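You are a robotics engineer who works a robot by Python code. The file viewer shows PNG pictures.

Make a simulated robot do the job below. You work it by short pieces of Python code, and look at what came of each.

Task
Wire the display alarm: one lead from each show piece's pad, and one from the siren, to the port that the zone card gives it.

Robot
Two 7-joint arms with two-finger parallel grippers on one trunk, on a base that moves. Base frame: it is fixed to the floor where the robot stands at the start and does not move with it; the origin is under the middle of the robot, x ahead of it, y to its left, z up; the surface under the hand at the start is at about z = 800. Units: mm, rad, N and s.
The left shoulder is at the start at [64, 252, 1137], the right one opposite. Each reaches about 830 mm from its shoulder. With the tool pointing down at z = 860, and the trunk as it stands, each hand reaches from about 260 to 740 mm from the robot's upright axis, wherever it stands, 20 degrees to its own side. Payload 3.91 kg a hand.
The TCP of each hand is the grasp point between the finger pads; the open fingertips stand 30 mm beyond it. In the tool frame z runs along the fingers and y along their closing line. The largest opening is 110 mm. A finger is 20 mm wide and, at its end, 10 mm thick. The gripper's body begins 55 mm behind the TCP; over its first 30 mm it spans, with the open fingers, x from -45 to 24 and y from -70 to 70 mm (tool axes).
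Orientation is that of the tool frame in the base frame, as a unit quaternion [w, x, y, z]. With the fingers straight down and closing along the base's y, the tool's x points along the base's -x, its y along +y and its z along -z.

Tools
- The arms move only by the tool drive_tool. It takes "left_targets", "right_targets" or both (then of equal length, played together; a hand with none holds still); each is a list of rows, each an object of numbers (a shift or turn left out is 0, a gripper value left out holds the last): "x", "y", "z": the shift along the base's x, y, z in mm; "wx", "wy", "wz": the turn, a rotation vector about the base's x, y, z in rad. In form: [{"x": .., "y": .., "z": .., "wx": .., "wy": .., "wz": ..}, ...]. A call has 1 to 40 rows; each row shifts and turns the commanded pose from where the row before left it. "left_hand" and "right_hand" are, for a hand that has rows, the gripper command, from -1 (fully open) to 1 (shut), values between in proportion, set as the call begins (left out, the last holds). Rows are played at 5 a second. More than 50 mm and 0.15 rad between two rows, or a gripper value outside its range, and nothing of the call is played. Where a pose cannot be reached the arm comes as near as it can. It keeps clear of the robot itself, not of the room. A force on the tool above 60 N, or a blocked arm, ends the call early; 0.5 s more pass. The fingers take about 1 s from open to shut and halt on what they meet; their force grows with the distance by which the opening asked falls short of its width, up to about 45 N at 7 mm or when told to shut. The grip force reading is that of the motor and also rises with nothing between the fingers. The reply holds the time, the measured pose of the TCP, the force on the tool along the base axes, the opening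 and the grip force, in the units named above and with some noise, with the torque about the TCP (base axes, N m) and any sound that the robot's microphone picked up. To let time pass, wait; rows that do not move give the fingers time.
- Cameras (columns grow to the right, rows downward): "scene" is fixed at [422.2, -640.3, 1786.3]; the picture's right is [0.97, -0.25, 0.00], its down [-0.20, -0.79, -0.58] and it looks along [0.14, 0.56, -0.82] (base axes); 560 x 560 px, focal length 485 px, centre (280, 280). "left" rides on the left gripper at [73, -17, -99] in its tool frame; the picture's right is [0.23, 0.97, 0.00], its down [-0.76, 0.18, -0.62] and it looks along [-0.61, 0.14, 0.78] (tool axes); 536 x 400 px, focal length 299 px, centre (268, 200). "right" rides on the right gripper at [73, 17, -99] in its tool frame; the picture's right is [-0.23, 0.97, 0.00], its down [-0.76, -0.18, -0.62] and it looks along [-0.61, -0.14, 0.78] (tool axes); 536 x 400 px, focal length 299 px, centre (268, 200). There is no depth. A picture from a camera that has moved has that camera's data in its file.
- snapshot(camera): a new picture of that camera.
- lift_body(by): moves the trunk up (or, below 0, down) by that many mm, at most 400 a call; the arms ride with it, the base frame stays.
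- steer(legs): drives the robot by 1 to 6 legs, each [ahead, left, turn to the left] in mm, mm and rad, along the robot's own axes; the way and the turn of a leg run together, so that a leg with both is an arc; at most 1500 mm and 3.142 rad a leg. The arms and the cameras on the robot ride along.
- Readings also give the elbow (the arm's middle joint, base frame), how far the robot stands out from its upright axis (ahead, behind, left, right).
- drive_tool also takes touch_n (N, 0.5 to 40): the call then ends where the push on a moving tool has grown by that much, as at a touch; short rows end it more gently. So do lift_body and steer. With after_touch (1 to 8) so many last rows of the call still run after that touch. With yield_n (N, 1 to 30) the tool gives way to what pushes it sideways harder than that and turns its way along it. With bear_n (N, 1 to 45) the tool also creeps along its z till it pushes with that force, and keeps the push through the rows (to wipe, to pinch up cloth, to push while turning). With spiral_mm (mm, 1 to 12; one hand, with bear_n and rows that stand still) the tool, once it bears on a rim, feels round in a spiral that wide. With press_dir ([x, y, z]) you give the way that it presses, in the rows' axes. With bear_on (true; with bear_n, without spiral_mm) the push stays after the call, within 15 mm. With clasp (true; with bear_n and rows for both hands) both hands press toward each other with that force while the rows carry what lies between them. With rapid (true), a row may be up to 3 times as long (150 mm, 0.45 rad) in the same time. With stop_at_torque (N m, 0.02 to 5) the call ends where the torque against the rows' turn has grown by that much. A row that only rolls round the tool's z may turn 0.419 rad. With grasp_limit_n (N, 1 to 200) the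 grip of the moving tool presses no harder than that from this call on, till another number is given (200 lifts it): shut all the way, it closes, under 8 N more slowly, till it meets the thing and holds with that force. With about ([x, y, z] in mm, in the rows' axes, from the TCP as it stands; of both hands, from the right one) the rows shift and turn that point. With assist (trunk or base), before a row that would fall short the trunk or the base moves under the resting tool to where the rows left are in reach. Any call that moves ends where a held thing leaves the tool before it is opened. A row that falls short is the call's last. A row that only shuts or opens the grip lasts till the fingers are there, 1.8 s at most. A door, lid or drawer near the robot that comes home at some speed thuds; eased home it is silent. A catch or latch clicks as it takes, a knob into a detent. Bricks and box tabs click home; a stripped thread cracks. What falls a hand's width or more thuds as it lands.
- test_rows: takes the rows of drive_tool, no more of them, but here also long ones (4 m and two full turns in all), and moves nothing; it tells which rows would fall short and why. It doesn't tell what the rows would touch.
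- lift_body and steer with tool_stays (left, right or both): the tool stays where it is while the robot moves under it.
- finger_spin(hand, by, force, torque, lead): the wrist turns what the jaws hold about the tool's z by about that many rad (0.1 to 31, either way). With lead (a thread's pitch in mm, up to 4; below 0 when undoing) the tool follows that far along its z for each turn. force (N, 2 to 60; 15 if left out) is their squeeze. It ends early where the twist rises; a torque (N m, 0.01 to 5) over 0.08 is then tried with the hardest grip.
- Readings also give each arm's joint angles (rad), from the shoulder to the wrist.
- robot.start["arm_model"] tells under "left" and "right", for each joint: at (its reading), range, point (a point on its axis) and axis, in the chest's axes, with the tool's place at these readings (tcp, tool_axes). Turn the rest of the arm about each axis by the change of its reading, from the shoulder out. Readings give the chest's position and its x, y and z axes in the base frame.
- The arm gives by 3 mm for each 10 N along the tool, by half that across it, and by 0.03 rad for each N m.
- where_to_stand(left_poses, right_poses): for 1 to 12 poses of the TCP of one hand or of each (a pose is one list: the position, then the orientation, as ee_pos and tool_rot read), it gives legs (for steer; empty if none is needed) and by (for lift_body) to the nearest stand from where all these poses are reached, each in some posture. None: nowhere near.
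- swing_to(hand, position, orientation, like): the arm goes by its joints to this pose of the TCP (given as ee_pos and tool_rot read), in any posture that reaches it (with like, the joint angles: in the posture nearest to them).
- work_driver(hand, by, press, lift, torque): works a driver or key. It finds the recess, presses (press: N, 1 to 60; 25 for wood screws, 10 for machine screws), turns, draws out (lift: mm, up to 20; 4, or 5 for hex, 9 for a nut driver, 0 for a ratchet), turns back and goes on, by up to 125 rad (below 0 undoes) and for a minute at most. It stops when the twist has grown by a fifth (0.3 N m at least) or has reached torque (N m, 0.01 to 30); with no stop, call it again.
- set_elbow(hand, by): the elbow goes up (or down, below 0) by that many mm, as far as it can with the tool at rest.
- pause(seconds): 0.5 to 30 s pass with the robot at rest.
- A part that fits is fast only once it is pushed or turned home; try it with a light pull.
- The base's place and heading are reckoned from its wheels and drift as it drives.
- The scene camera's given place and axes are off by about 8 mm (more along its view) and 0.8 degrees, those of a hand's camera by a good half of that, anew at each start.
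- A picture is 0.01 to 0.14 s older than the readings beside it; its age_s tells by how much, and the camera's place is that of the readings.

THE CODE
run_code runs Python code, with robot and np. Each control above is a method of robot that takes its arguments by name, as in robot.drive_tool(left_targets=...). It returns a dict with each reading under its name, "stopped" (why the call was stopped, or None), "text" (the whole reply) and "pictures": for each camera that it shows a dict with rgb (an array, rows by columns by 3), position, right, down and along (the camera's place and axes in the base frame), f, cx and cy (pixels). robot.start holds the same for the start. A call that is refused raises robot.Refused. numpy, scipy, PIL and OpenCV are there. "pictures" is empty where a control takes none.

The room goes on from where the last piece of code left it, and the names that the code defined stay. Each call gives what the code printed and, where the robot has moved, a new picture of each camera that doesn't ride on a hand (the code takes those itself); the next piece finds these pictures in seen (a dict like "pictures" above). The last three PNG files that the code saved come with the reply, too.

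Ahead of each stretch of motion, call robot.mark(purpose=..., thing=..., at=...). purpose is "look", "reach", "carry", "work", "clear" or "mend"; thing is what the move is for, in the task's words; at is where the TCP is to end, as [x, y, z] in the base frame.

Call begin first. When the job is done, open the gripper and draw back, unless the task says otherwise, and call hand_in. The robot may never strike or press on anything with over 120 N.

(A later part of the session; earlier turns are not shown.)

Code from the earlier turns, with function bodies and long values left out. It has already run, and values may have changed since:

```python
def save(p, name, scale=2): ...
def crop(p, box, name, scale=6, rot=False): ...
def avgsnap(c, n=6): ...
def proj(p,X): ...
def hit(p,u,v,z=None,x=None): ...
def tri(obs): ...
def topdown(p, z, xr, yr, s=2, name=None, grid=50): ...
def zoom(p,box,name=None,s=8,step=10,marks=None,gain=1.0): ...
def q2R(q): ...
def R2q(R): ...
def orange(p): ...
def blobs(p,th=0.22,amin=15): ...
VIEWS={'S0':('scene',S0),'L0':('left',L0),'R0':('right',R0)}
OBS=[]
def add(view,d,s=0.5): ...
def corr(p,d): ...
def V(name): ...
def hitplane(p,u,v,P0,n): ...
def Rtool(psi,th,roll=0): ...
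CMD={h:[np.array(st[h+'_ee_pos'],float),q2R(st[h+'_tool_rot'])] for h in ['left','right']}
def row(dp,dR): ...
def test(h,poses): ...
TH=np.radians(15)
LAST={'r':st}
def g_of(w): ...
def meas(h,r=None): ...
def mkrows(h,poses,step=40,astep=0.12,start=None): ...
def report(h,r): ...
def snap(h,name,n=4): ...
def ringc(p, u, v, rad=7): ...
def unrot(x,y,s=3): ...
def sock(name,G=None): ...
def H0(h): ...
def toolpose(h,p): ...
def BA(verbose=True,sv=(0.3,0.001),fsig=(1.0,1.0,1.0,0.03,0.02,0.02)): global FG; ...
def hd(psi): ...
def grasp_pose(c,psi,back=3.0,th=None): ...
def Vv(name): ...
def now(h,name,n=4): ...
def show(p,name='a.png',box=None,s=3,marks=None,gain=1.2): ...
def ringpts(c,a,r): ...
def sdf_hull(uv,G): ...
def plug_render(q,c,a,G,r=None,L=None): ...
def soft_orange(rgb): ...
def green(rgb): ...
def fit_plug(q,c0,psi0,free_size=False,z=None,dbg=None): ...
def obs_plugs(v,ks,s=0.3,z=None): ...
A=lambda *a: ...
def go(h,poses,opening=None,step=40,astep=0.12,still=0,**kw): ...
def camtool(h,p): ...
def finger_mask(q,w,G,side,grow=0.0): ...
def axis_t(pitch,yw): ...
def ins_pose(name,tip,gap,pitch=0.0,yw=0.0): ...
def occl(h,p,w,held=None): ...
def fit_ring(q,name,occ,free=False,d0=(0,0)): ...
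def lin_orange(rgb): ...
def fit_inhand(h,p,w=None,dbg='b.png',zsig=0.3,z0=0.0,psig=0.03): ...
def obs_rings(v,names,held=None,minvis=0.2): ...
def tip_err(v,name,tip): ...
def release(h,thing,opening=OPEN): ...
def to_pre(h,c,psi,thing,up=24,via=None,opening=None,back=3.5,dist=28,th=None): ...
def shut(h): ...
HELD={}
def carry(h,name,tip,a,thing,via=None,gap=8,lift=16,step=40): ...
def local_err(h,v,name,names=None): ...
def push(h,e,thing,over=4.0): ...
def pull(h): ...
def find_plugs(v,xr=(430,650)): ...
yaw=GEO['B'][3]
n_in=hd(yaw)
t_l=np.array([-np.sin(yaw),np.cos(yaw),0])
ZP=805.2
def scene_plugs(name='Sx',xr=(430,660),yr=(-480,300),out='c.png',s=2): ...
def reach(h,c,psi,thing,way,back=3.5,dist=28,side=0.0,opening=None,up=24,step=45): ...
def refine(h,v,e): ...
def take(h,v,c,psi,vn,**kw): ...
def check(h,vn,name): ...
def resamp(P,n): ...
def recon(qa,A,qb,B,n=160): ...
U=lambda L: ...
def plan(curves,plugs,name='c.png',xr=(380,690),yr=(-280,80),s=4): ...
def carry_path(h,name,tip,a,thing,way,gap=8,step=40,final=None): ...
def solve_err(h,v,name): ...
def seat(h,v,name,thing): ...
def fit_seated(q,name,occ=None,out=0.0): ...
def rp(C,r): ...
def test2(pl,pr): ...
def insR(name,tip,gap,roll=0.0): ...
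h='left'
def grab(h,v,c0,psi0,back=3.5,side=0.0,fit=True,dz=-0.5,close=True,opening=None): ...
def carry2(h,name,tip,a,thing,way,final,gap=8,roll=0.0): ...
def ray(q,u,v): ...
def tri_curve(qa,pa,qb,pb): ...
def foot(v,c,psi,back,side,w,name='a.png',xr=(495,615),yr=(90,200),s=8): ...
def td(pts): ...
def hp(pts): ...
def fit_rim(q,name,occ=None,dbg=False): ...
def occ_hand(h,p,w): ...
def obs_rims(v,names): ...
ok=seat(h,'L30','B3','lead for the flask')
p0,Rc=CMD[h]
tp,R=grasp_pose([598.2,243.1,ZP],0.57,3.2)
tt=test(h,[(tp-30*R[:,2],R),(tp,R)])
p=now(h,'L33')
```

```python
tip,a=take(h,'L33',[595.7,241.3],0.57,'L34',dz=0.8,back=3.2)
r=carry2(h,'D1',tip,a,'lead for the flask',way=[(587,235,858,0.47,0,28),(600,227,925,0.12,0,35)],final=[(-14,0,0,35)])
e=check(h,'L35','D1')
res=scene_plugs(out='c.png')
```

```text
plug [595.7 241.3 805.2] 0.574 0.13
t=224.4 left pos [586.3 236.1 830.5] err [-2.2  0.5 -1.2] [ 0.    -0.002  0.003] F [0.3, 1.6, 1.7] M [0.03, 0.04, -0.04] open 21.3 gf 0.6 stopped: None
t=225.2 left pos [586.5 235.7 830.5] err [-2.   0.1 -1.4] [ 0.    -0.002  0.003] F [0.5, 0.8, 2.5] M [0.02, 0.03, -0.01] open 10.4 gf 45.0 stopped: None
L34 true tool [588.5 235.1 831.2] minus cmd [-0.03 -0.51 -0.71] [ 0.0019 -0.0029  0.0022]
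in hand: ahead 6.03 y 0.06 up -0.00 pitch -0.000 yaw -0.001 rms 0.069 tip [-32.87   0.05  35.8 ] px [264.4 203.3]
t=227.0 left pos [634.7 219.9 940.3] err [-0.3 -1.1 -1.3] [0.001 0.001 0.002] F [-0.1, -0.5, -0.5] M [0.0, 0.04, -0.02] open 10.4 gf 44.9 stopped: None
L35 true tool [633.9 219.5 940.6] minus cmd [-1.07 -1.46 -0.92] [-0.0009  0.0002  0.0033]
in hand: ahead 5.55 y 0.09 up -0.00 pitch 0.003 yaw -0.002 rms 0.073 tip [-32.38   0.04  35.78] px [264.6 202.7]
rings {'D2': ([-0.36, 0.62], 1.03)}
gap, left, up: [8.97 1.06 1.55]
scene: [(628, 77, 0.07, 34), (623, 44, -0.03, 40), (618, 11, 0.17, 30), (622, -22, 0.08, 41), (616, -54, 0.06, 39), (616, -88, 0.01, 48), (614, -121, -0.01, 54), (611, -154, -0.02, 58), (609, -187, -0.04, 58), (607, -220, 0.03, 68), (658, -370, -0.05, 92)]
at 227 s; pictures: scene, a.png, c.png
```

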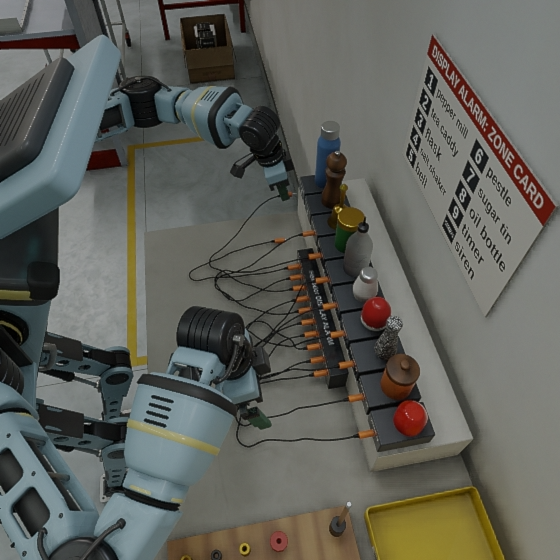

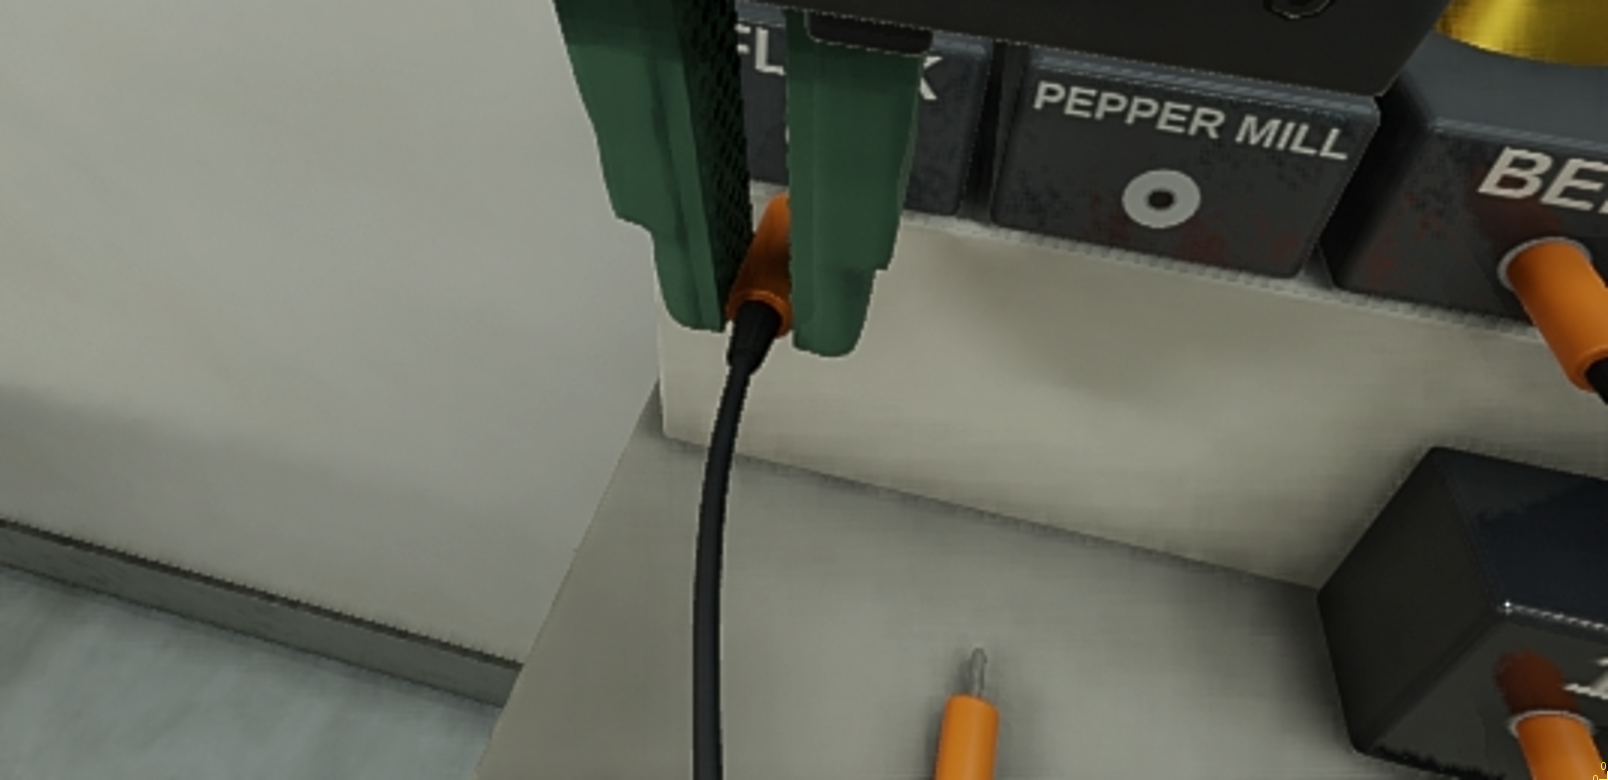

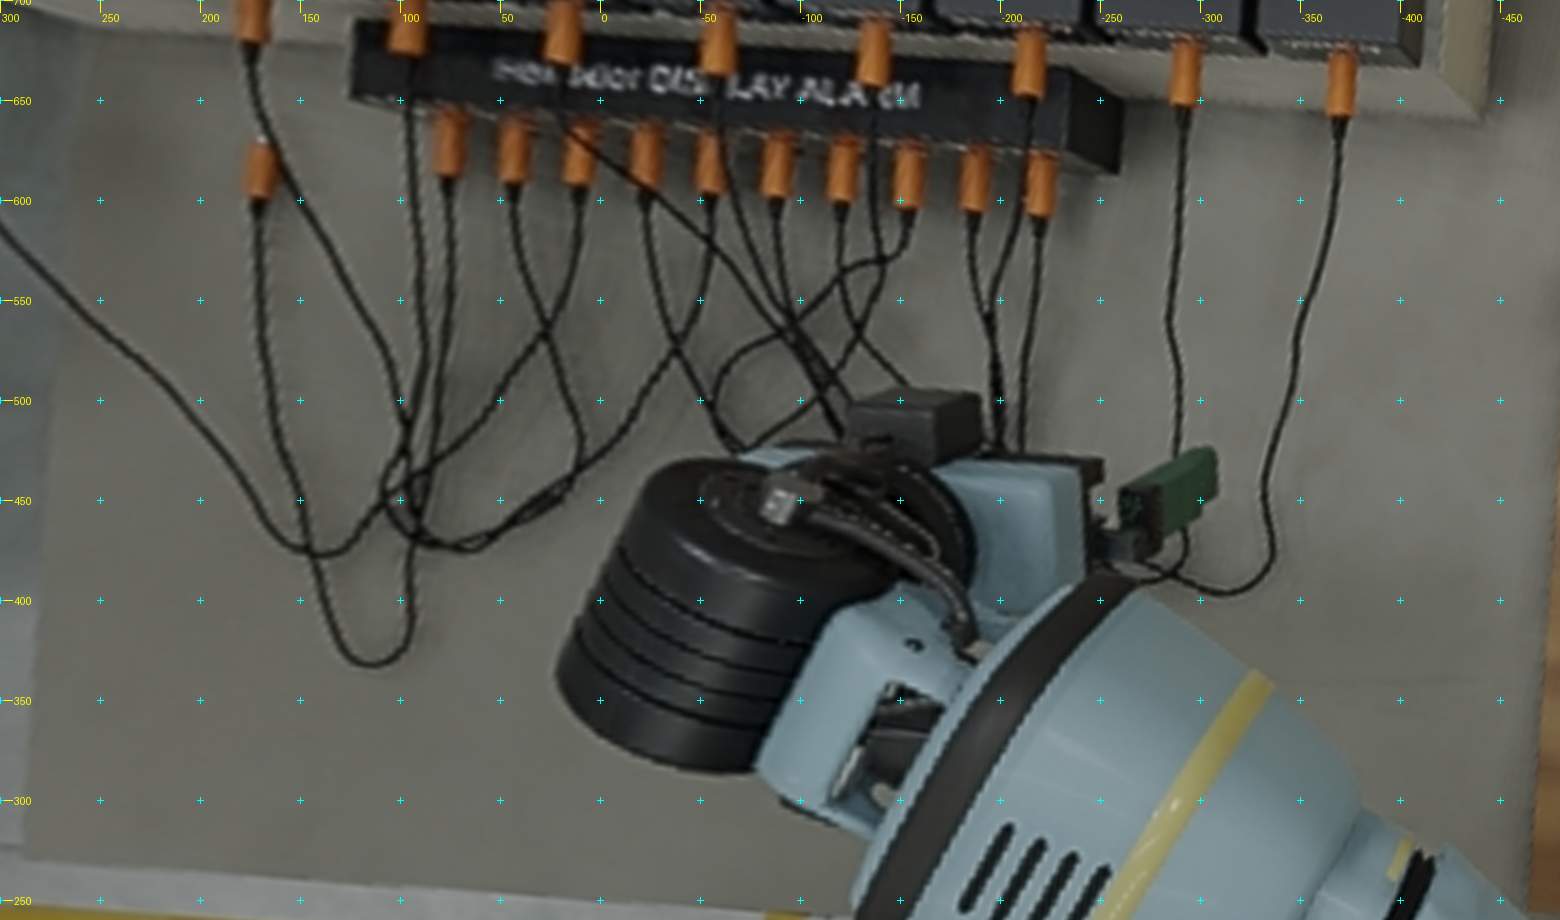

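```python
t2,a2,_=fit_inhand(h,VIEWS['L35'][1],dbg=None); HELD[h]=(t2,a2)
obs_rims('L35',['D3','B1'])
ok=seat(h,'L35','D1','lead for the flask'); print(ok)
p=now(h,'L36'); show(p)
res=scene_plugs(out='c.png',yr=(-400,380))
```

```text
in hand: ahead 5.55 y 0.09 up -0.00 pitch 0.003 yaw -0.002 rms 0.073 tip [-32.38   0.04  35.78] px [264.6 202.7]
rims {'D3': [-0.54, 0.67], 'B1': [-0.41, 0.89]}
solved gap, left, up: [9.3  1.04 1.7 ]
t=229.6 left pos [660.8 219.1 941. ] err [-3.  -0.9 -1.9] [0.001 0.011 0.004] F [-9.0, 0.2, -0.9] M [-0.01, 0.27, -0.02] open 10.4 gf 44.5 stopped: None
   >> ['heard: snap']
depth 16.3 True
t=230.2 left pos [660.5 219.1 940.6] err [ 1.9 -1.3 -2.3] [ 0.002 -0.005  0.005] F [4.8, 0.9, -1.2] M [0.03, -0.09, -0.01] open 10.4 gf 45.0 stopped: None
gave 0.3 pull 4.7
True
L36 true tool [659.5 219.5 941.6] minus cmd [ 0.98 -0.91 -1.25] [ 0.0013 -0.0033  0.0075]
scene: [(628, 77, 0.07, 34), (623, 44, -0.02, 39), (618, 11, 0.12, 29), (622, -22, 0.08, 41), (617, -54, 0.07, 40), (616, -88, 0.01, 48), (614, -121, -0.01, 54), (611, -154, -0.01, 59), (609, -187, -0.04, 58), (607, -220, 0.02, 69), (658, -371, -0.06, 91)]
at 230 s; pictures: scene, a.png, c.png
```

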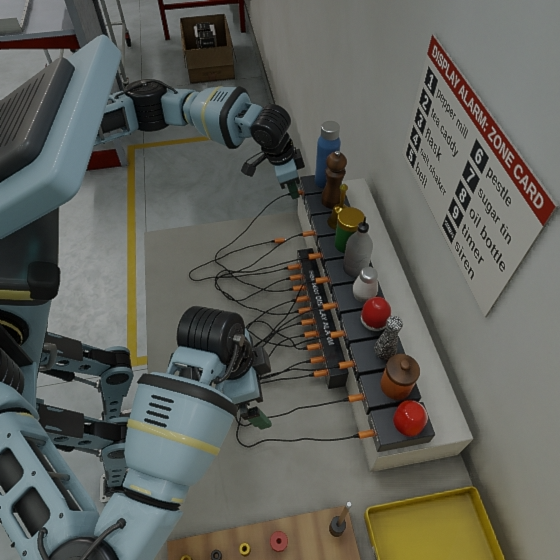

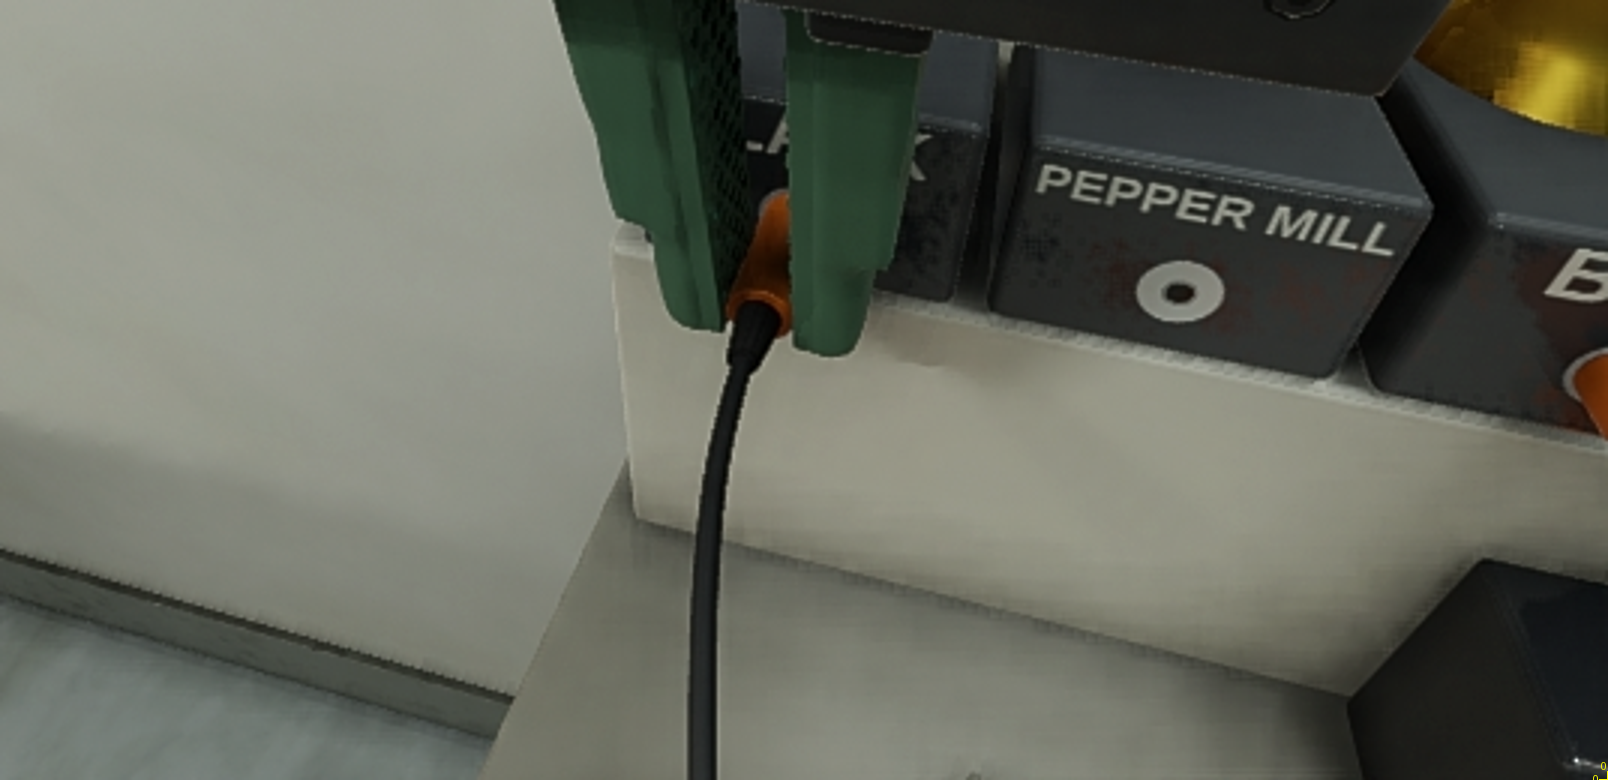

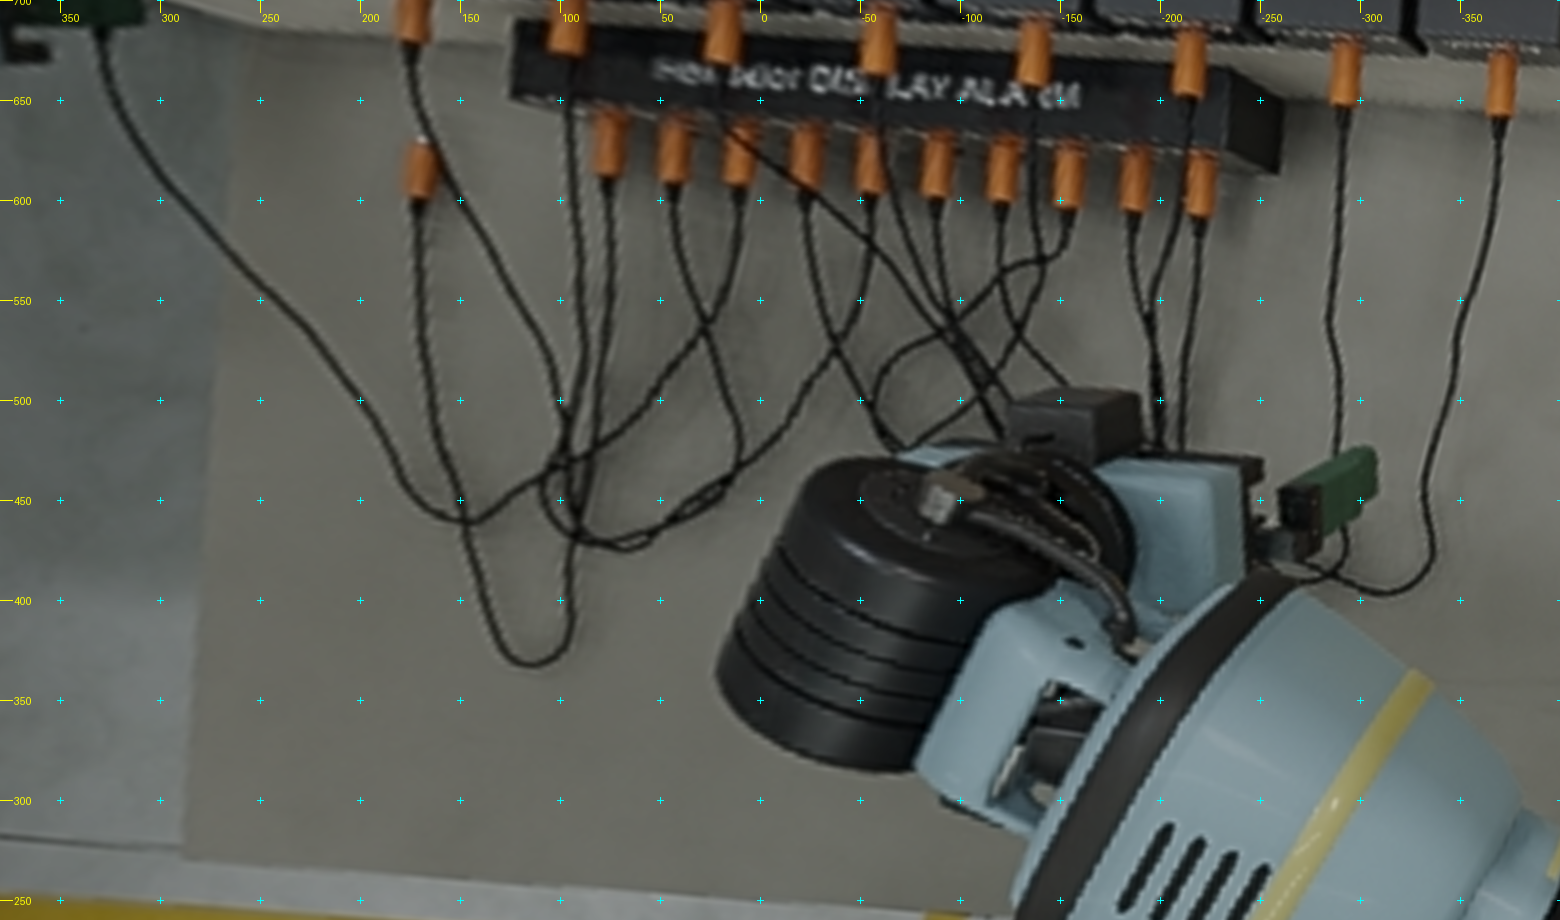

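```python
qs=V('Sx')
def td2(pts): return [tuple(proj(qs,np.array([700-Y/2,380-X/2,ZP]))) for X,Y in pts]
o=tri_curve(V('L36'),hp([(735,390),(715,470),(705,600),(703,775)]),qs,td2([(100,30),(120,110),(165,185),(230,255),(310,335),(365,410),(410,490)]))
tp,R=grasp_pose([614.5,169.5,ZP],-0.12,5.0); print(np.round(tp))
for d,P in o: print(np.round(R.T@(P-tp)))
print('D1 plug rear / relief end, D3:',[np.round(R.T@(sock(n)-k*n_in-tp)) for n in('D1','D3') for k in (29,40)])
```

```text
[645. 221. 913.] 0.1
[633. 221. 909.] 0.0
[616. 218. 905.] 0.1
[598. 214. 898.] 0.2
[603. 171. 831.]
[-56.  55. -70.]
[-43.  53. -69.]
[-26.  49. -70.]
[ -8.  42. -67.]
D1 plug rear / relief end, D3: [array([-66.,  55., -69.]), array([-56.,  54., -72.]), array([-73., -83., -68.]), array([-63., -84., -70.])]
at 230 s; pictures: none, as the robot has not moved
```

```python
release(h,'lead for the flask',opening=22)
r=reach(h,[614.5,169.5,ZP],-0.12,'lead for the pepper mill',way=[(612,186,963,-0.09),(584,170,925,-0.12)],back=4.0,dist=24,up=26)
p=now(h,'L37'); show(p); find_plugs('L37')
```

```text
t=231.4 left pos [660.  219.4 941.5] err [ 1.4 -1.  -1.4] [ 0.002 -0.005  0.005] F [0.3, -0.5, -0.3] M [0.01, -0.05, -0.01] open 22.4 gf 0.1 stopped: None
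t=233.8 left pos [596.  170.3 853.4] err [-1.4 -1.3 -1.1] [-0.004 -0.001 -0.002] F [0.8, 0.7, -0.1] M [-0.01, -0.01, -0.01] open 22.4 gf 0.1 stopped: None
L37 true tool [596.8 170.2 854.2] minus cmd [-0.66 -1.32 -0.24] [-0.0029 -0.0038 -0.0001]
  [615.4 169.3 805.2] -0.12 rms 0.11 693
at 234 s; pictures: scene, a.png
```

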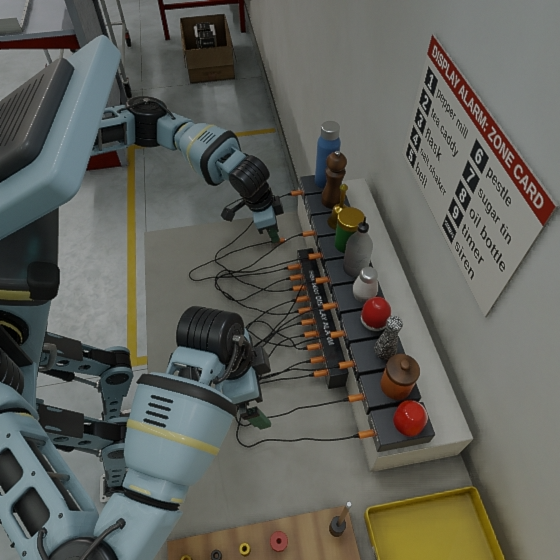

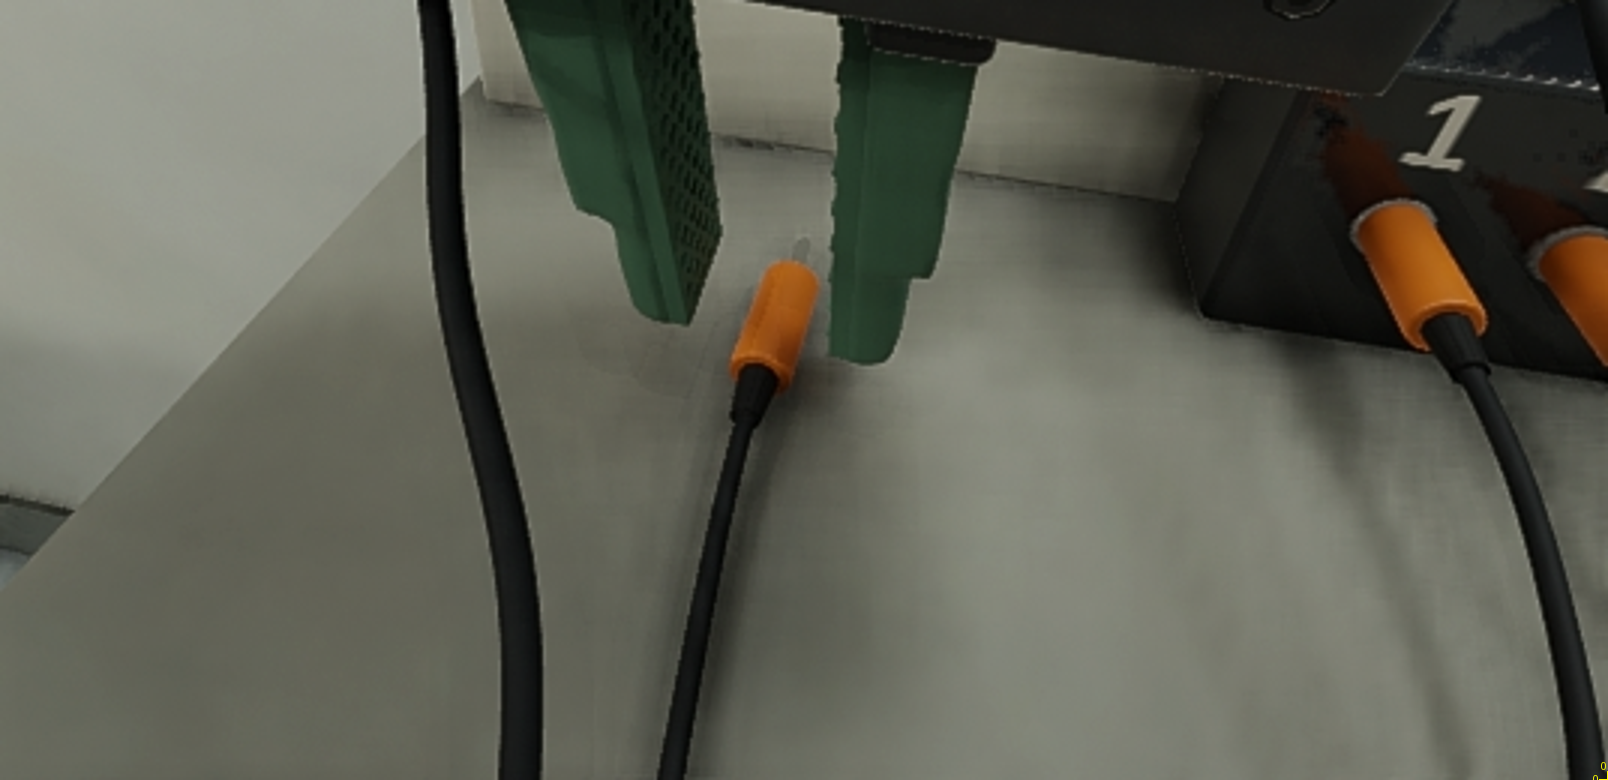

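```python
tip,a=take(h,'L37',[615.4,169.3],-0.12,'L38',dz=0.6,back=3.2)
r=carry2(h,'D2',tip,a,'lead for the pepper mill',way=[(600,168,860,-0.11,0,30),(603,158,925,-0.08,0,35)],final=[(-12,0,0,30)])
e=check(h,'L39','D2')
res=scene_plugs(out='c.png',yr=(-400,380))
```

```text
plug [615.4 169.3 805.2] -0.12 0.11
t=234.7 left pos [604.1 171.  831.4] err [-1.8 -0.9 -0.1] [-0.002 -0.001 -0.002] F [-1.8, 0.9, 2.5] M [0.07, -0.01, 0.04] open 22.5 gf 0.2 stopped: None
t=235.5 left pos [607.  171.4 831. ] err [ 1.1 -0.5 -1. ] [ 0.001 -0.004  0.001] F [-1.2, 1.1, 2.5] M [0.04, -0.02, 0.01] open 10.4 gf 44.8 stopped: None
L38 true tool [604.1 170.1 831.1] minus cmd [-1.85 -1.77 -0.82] [-0.0015 -0.0038 -0.0009]
in hand: ahead 3.43 y 0.09 up 0.00 pitch 0.005 yaw 0.000 rms 0.054 tip [-30.33   0.1   35.26] px [265.5 200.6]
t=237.1 left pos [631.8 150.5 940.5] err [-1.  -1.4 -1.2] [-0.001 -0.001  0.   ] F [0.1, -0.3, 0.1] M [0.02, -0.02, 0.0] open 10.4 gf 44.6 stopped: None
L39 true tool [631.9 151.1 939.4] minus cmd [-0.91 -0.85 -2.31] [-0.0008 -0.0034  0.001 ]
in hand: ahead 3.24 y -0.01 up -0.02 pitch 0.002 yaw -0.002 rms 0.071 tip [-30.15  -0.06  35.17] px [265.3 200.5]
rings {}
Traceback (most recent call last):
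  File "code121", line 3, in <module>
    e=check(h,'L39','D2')
  File "code51", line 10, in check
    e=local_err(h,vn,name); show(p); return e
  File "code30", line 19, in local_err
    t,R=TOOL[v]; e=sock(name)+d[0]*t_l+d[1]*ez-(t+R@tip)
                              ~^^^
IndexError: invalid index to scalar variable.
at 237 s; pictures: scene
```

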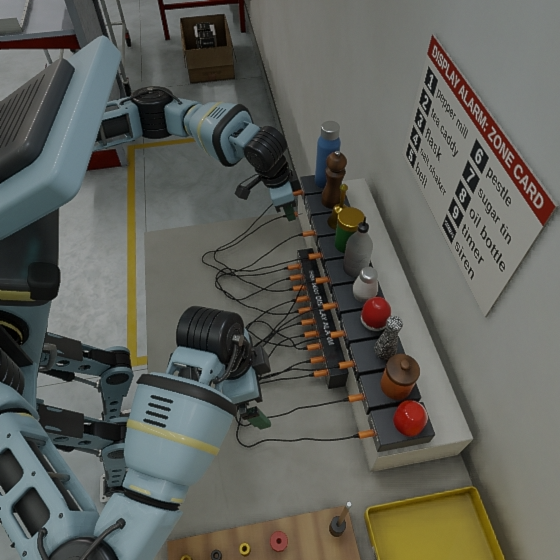

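```python
obs_rims('L39',['D1','D3','D4','B1','B2'])
e=solve_err(h,'L39','D2')
show(VIEWS['L39'][1],marks=[proj(V('L39'),sock(n)) for n in ['D1','D2','D3','D4']])
res=scene_plugs(out='c.png',yr=(-400,380))
```

```text
rims {'D1': [0.3, 0.3], 'D3': [0.76, 0.05], 'D4': [0.88, -0.04], 'B1': [1.15, 0.96]}
solved gap, left, up: [9.27 1.47 1.98]
scene: [(628, 77, 0.07, 34), (623, 44, -0.04, 41), (619, 12, 0.1, 29), (622, -22, 0.08, 41), (617, -54, 0.09, 40), (616, -88, 0.01, 48), (614, -120, -0.02, 55), (611, -154, -0.02, 58), (609, -187, -0.03, 57), (607, -220, 0.02, 69), (658, -371, -0.06, 91)]
at 237 s; pictures: a.png, c.png
```

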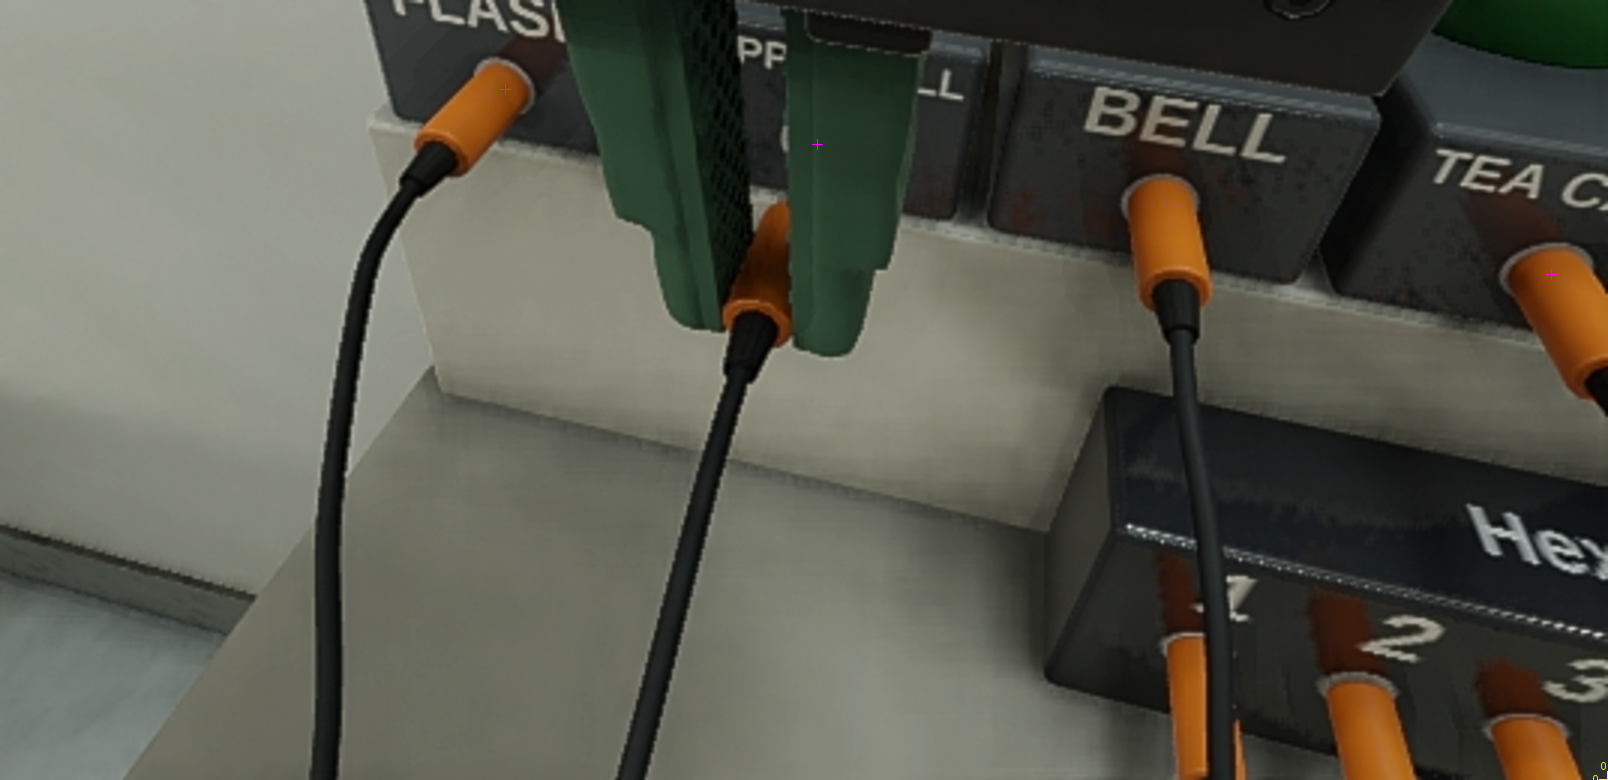

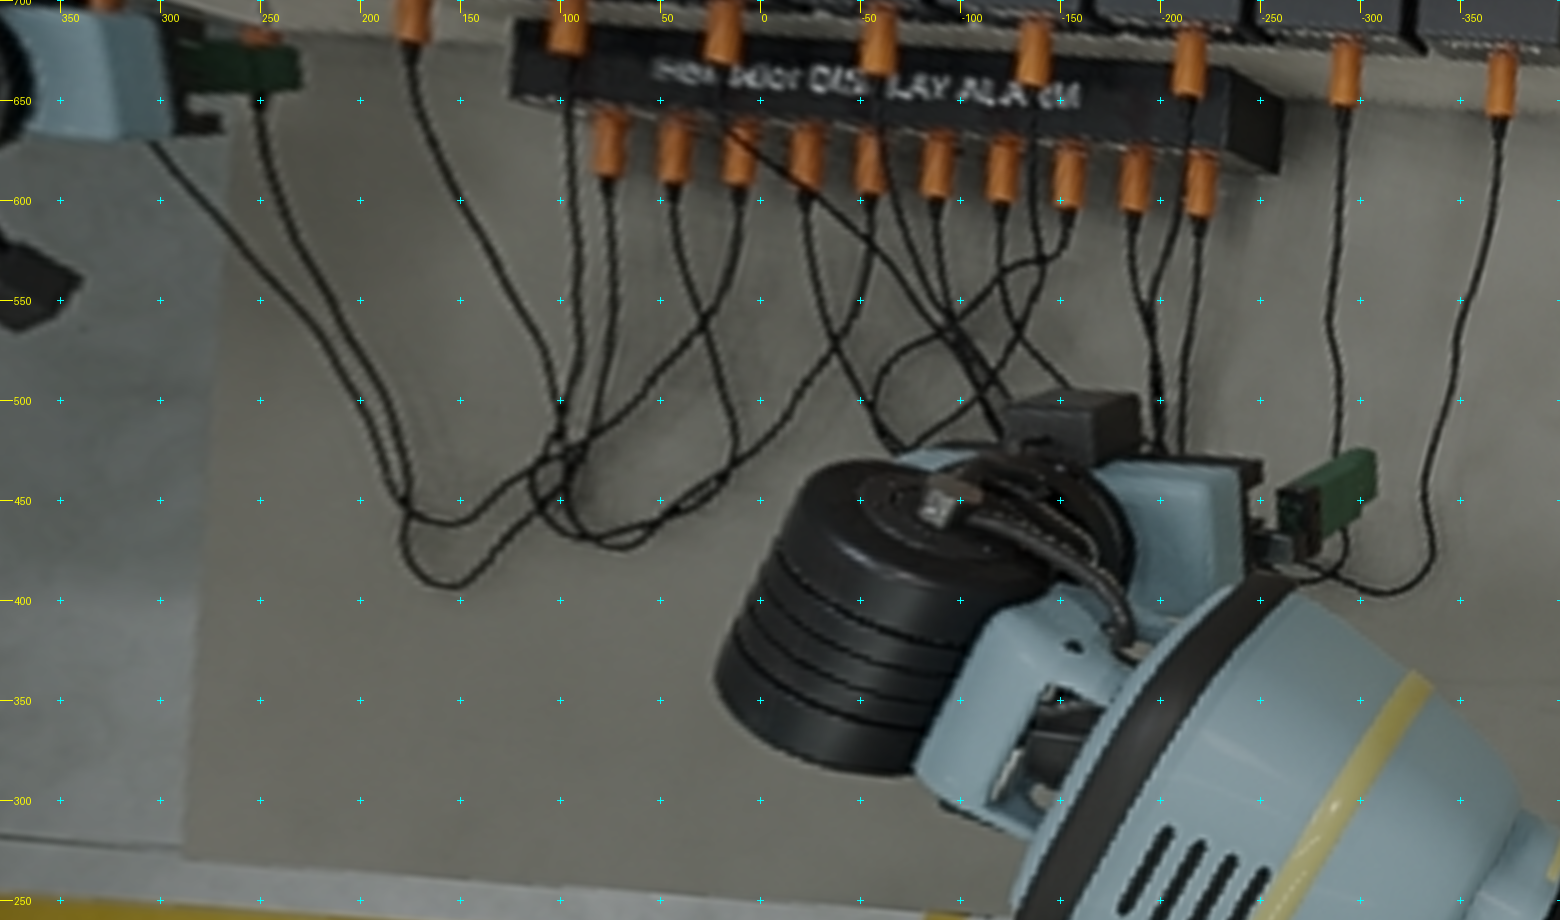

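```python
ok=seat(h,'L39','D2','lead for the pepper mill'); print(ok)
p=now(h,'L40'); show(p)
```

```text
solved gap, left, up: [9.27 1.47 1.98]
t=239.5 left pos [658.3 151.9 942.2] err [-3.3  0.5 -1.1] [ 0.002  0.009 -0.002] F [-7.7, 0.4, 0.4] M [0.0, 0.24, -0.02] open 10.4 gf 44.7 stopped: None
   >> ['heard: snap']
depth 16.6 True
t=240.1 left pos [658.1 152.  941.8] err [ 1.2  0.2 -1.5] [-0.001 -0.003  0.   ] F [2.3, 0.2, -1.8] M [0.0, -0.03, -0.05] open 10.4 gf 45.1 stopped: None
gave 0.21 pull 2.3
True
L40 true tool [656.5 150.9 941.8] minus cmd [-0.43 -0.84 -1.49] [-0.002  -0.0045  0.0001]
at 240 s; pictures: scene, a.png
```

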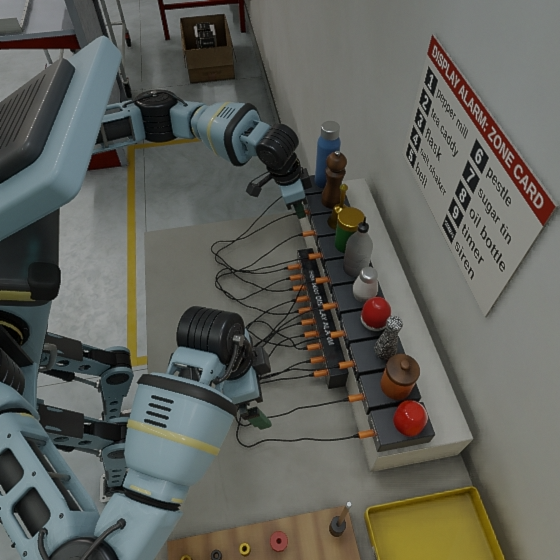

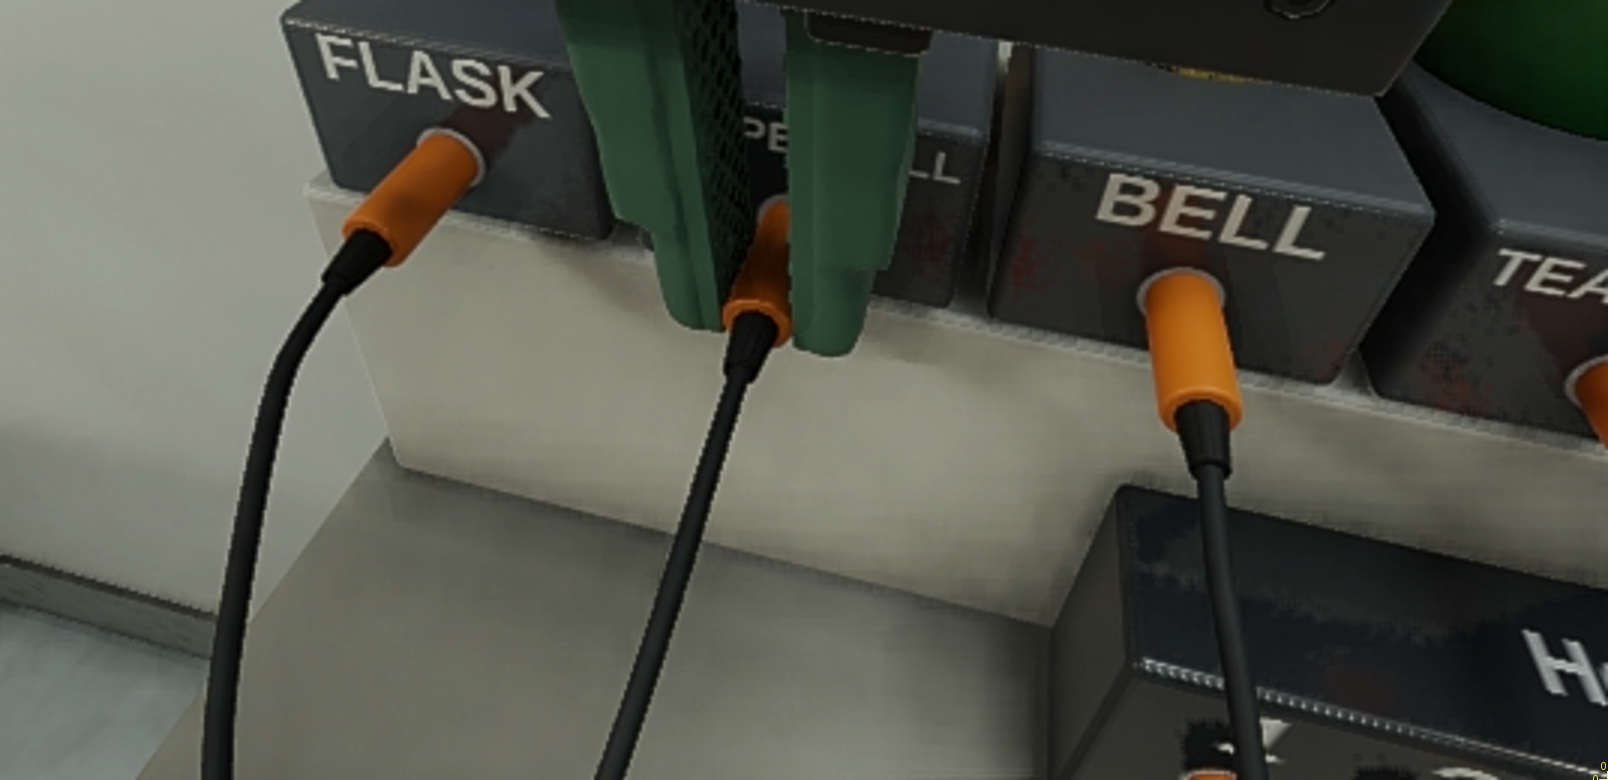

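```python
release(h,'lead for the pepper mill',opening=28)
p0,Rc=CMD[h]
robot.mark(purpose='clear',thing='lead for the pepper mill',at=[470,120,1030])
r=go(h,[(p0-28*Rc[:,2]-6*n_in,Rc,30),(np.array([560,140,1010.]),Rc,42),(np.array([470,120,1030.]),Rtool(yaw,0.35),42)],opening=110)
p=now(h,'L41',8); show(p,name='a.png',box=(0,0,536,300))
pr=now('right','R75',8); show(pr,name='b.png')
snap('scene','SF',10); zoom(V('SF'),(190,110,480,470),'c.png',s=4,step=1000,gain=1.25)
```

```text
t=240.9 left pos [655.8 151.7 940.6] err [-1.2 -0.1 -2.7] [-0.001 -0.003  0.   ] F [0.3, -0.4, 0.2] M [0.01, -0.01, 0.03] open 28.1 gf 0.1 stopped: None
t=243.1 left pos [ 469.5  118.7 1029.3] err [-0.5 -1.3 -0.7] [0.002 0.002 0.002] F [0.5, -0.1, 0.1] M [0.01, 0.02, 0.02] open 110.1 gf 0.1 stopped: None
L41 true tool [ 468.3  120.1 1029.2] minus cmd [-1.73  0.09 -0.84] [0.0015 0.0009 0.0017]
R75 true tool [ 450.2 -309.4 1030.7] minus cmd [0.24 0.56 0.74] [-0.0035  0.0033  0.0062]
at 243 s; pictures: scene, a.png, b.png, c.png
```

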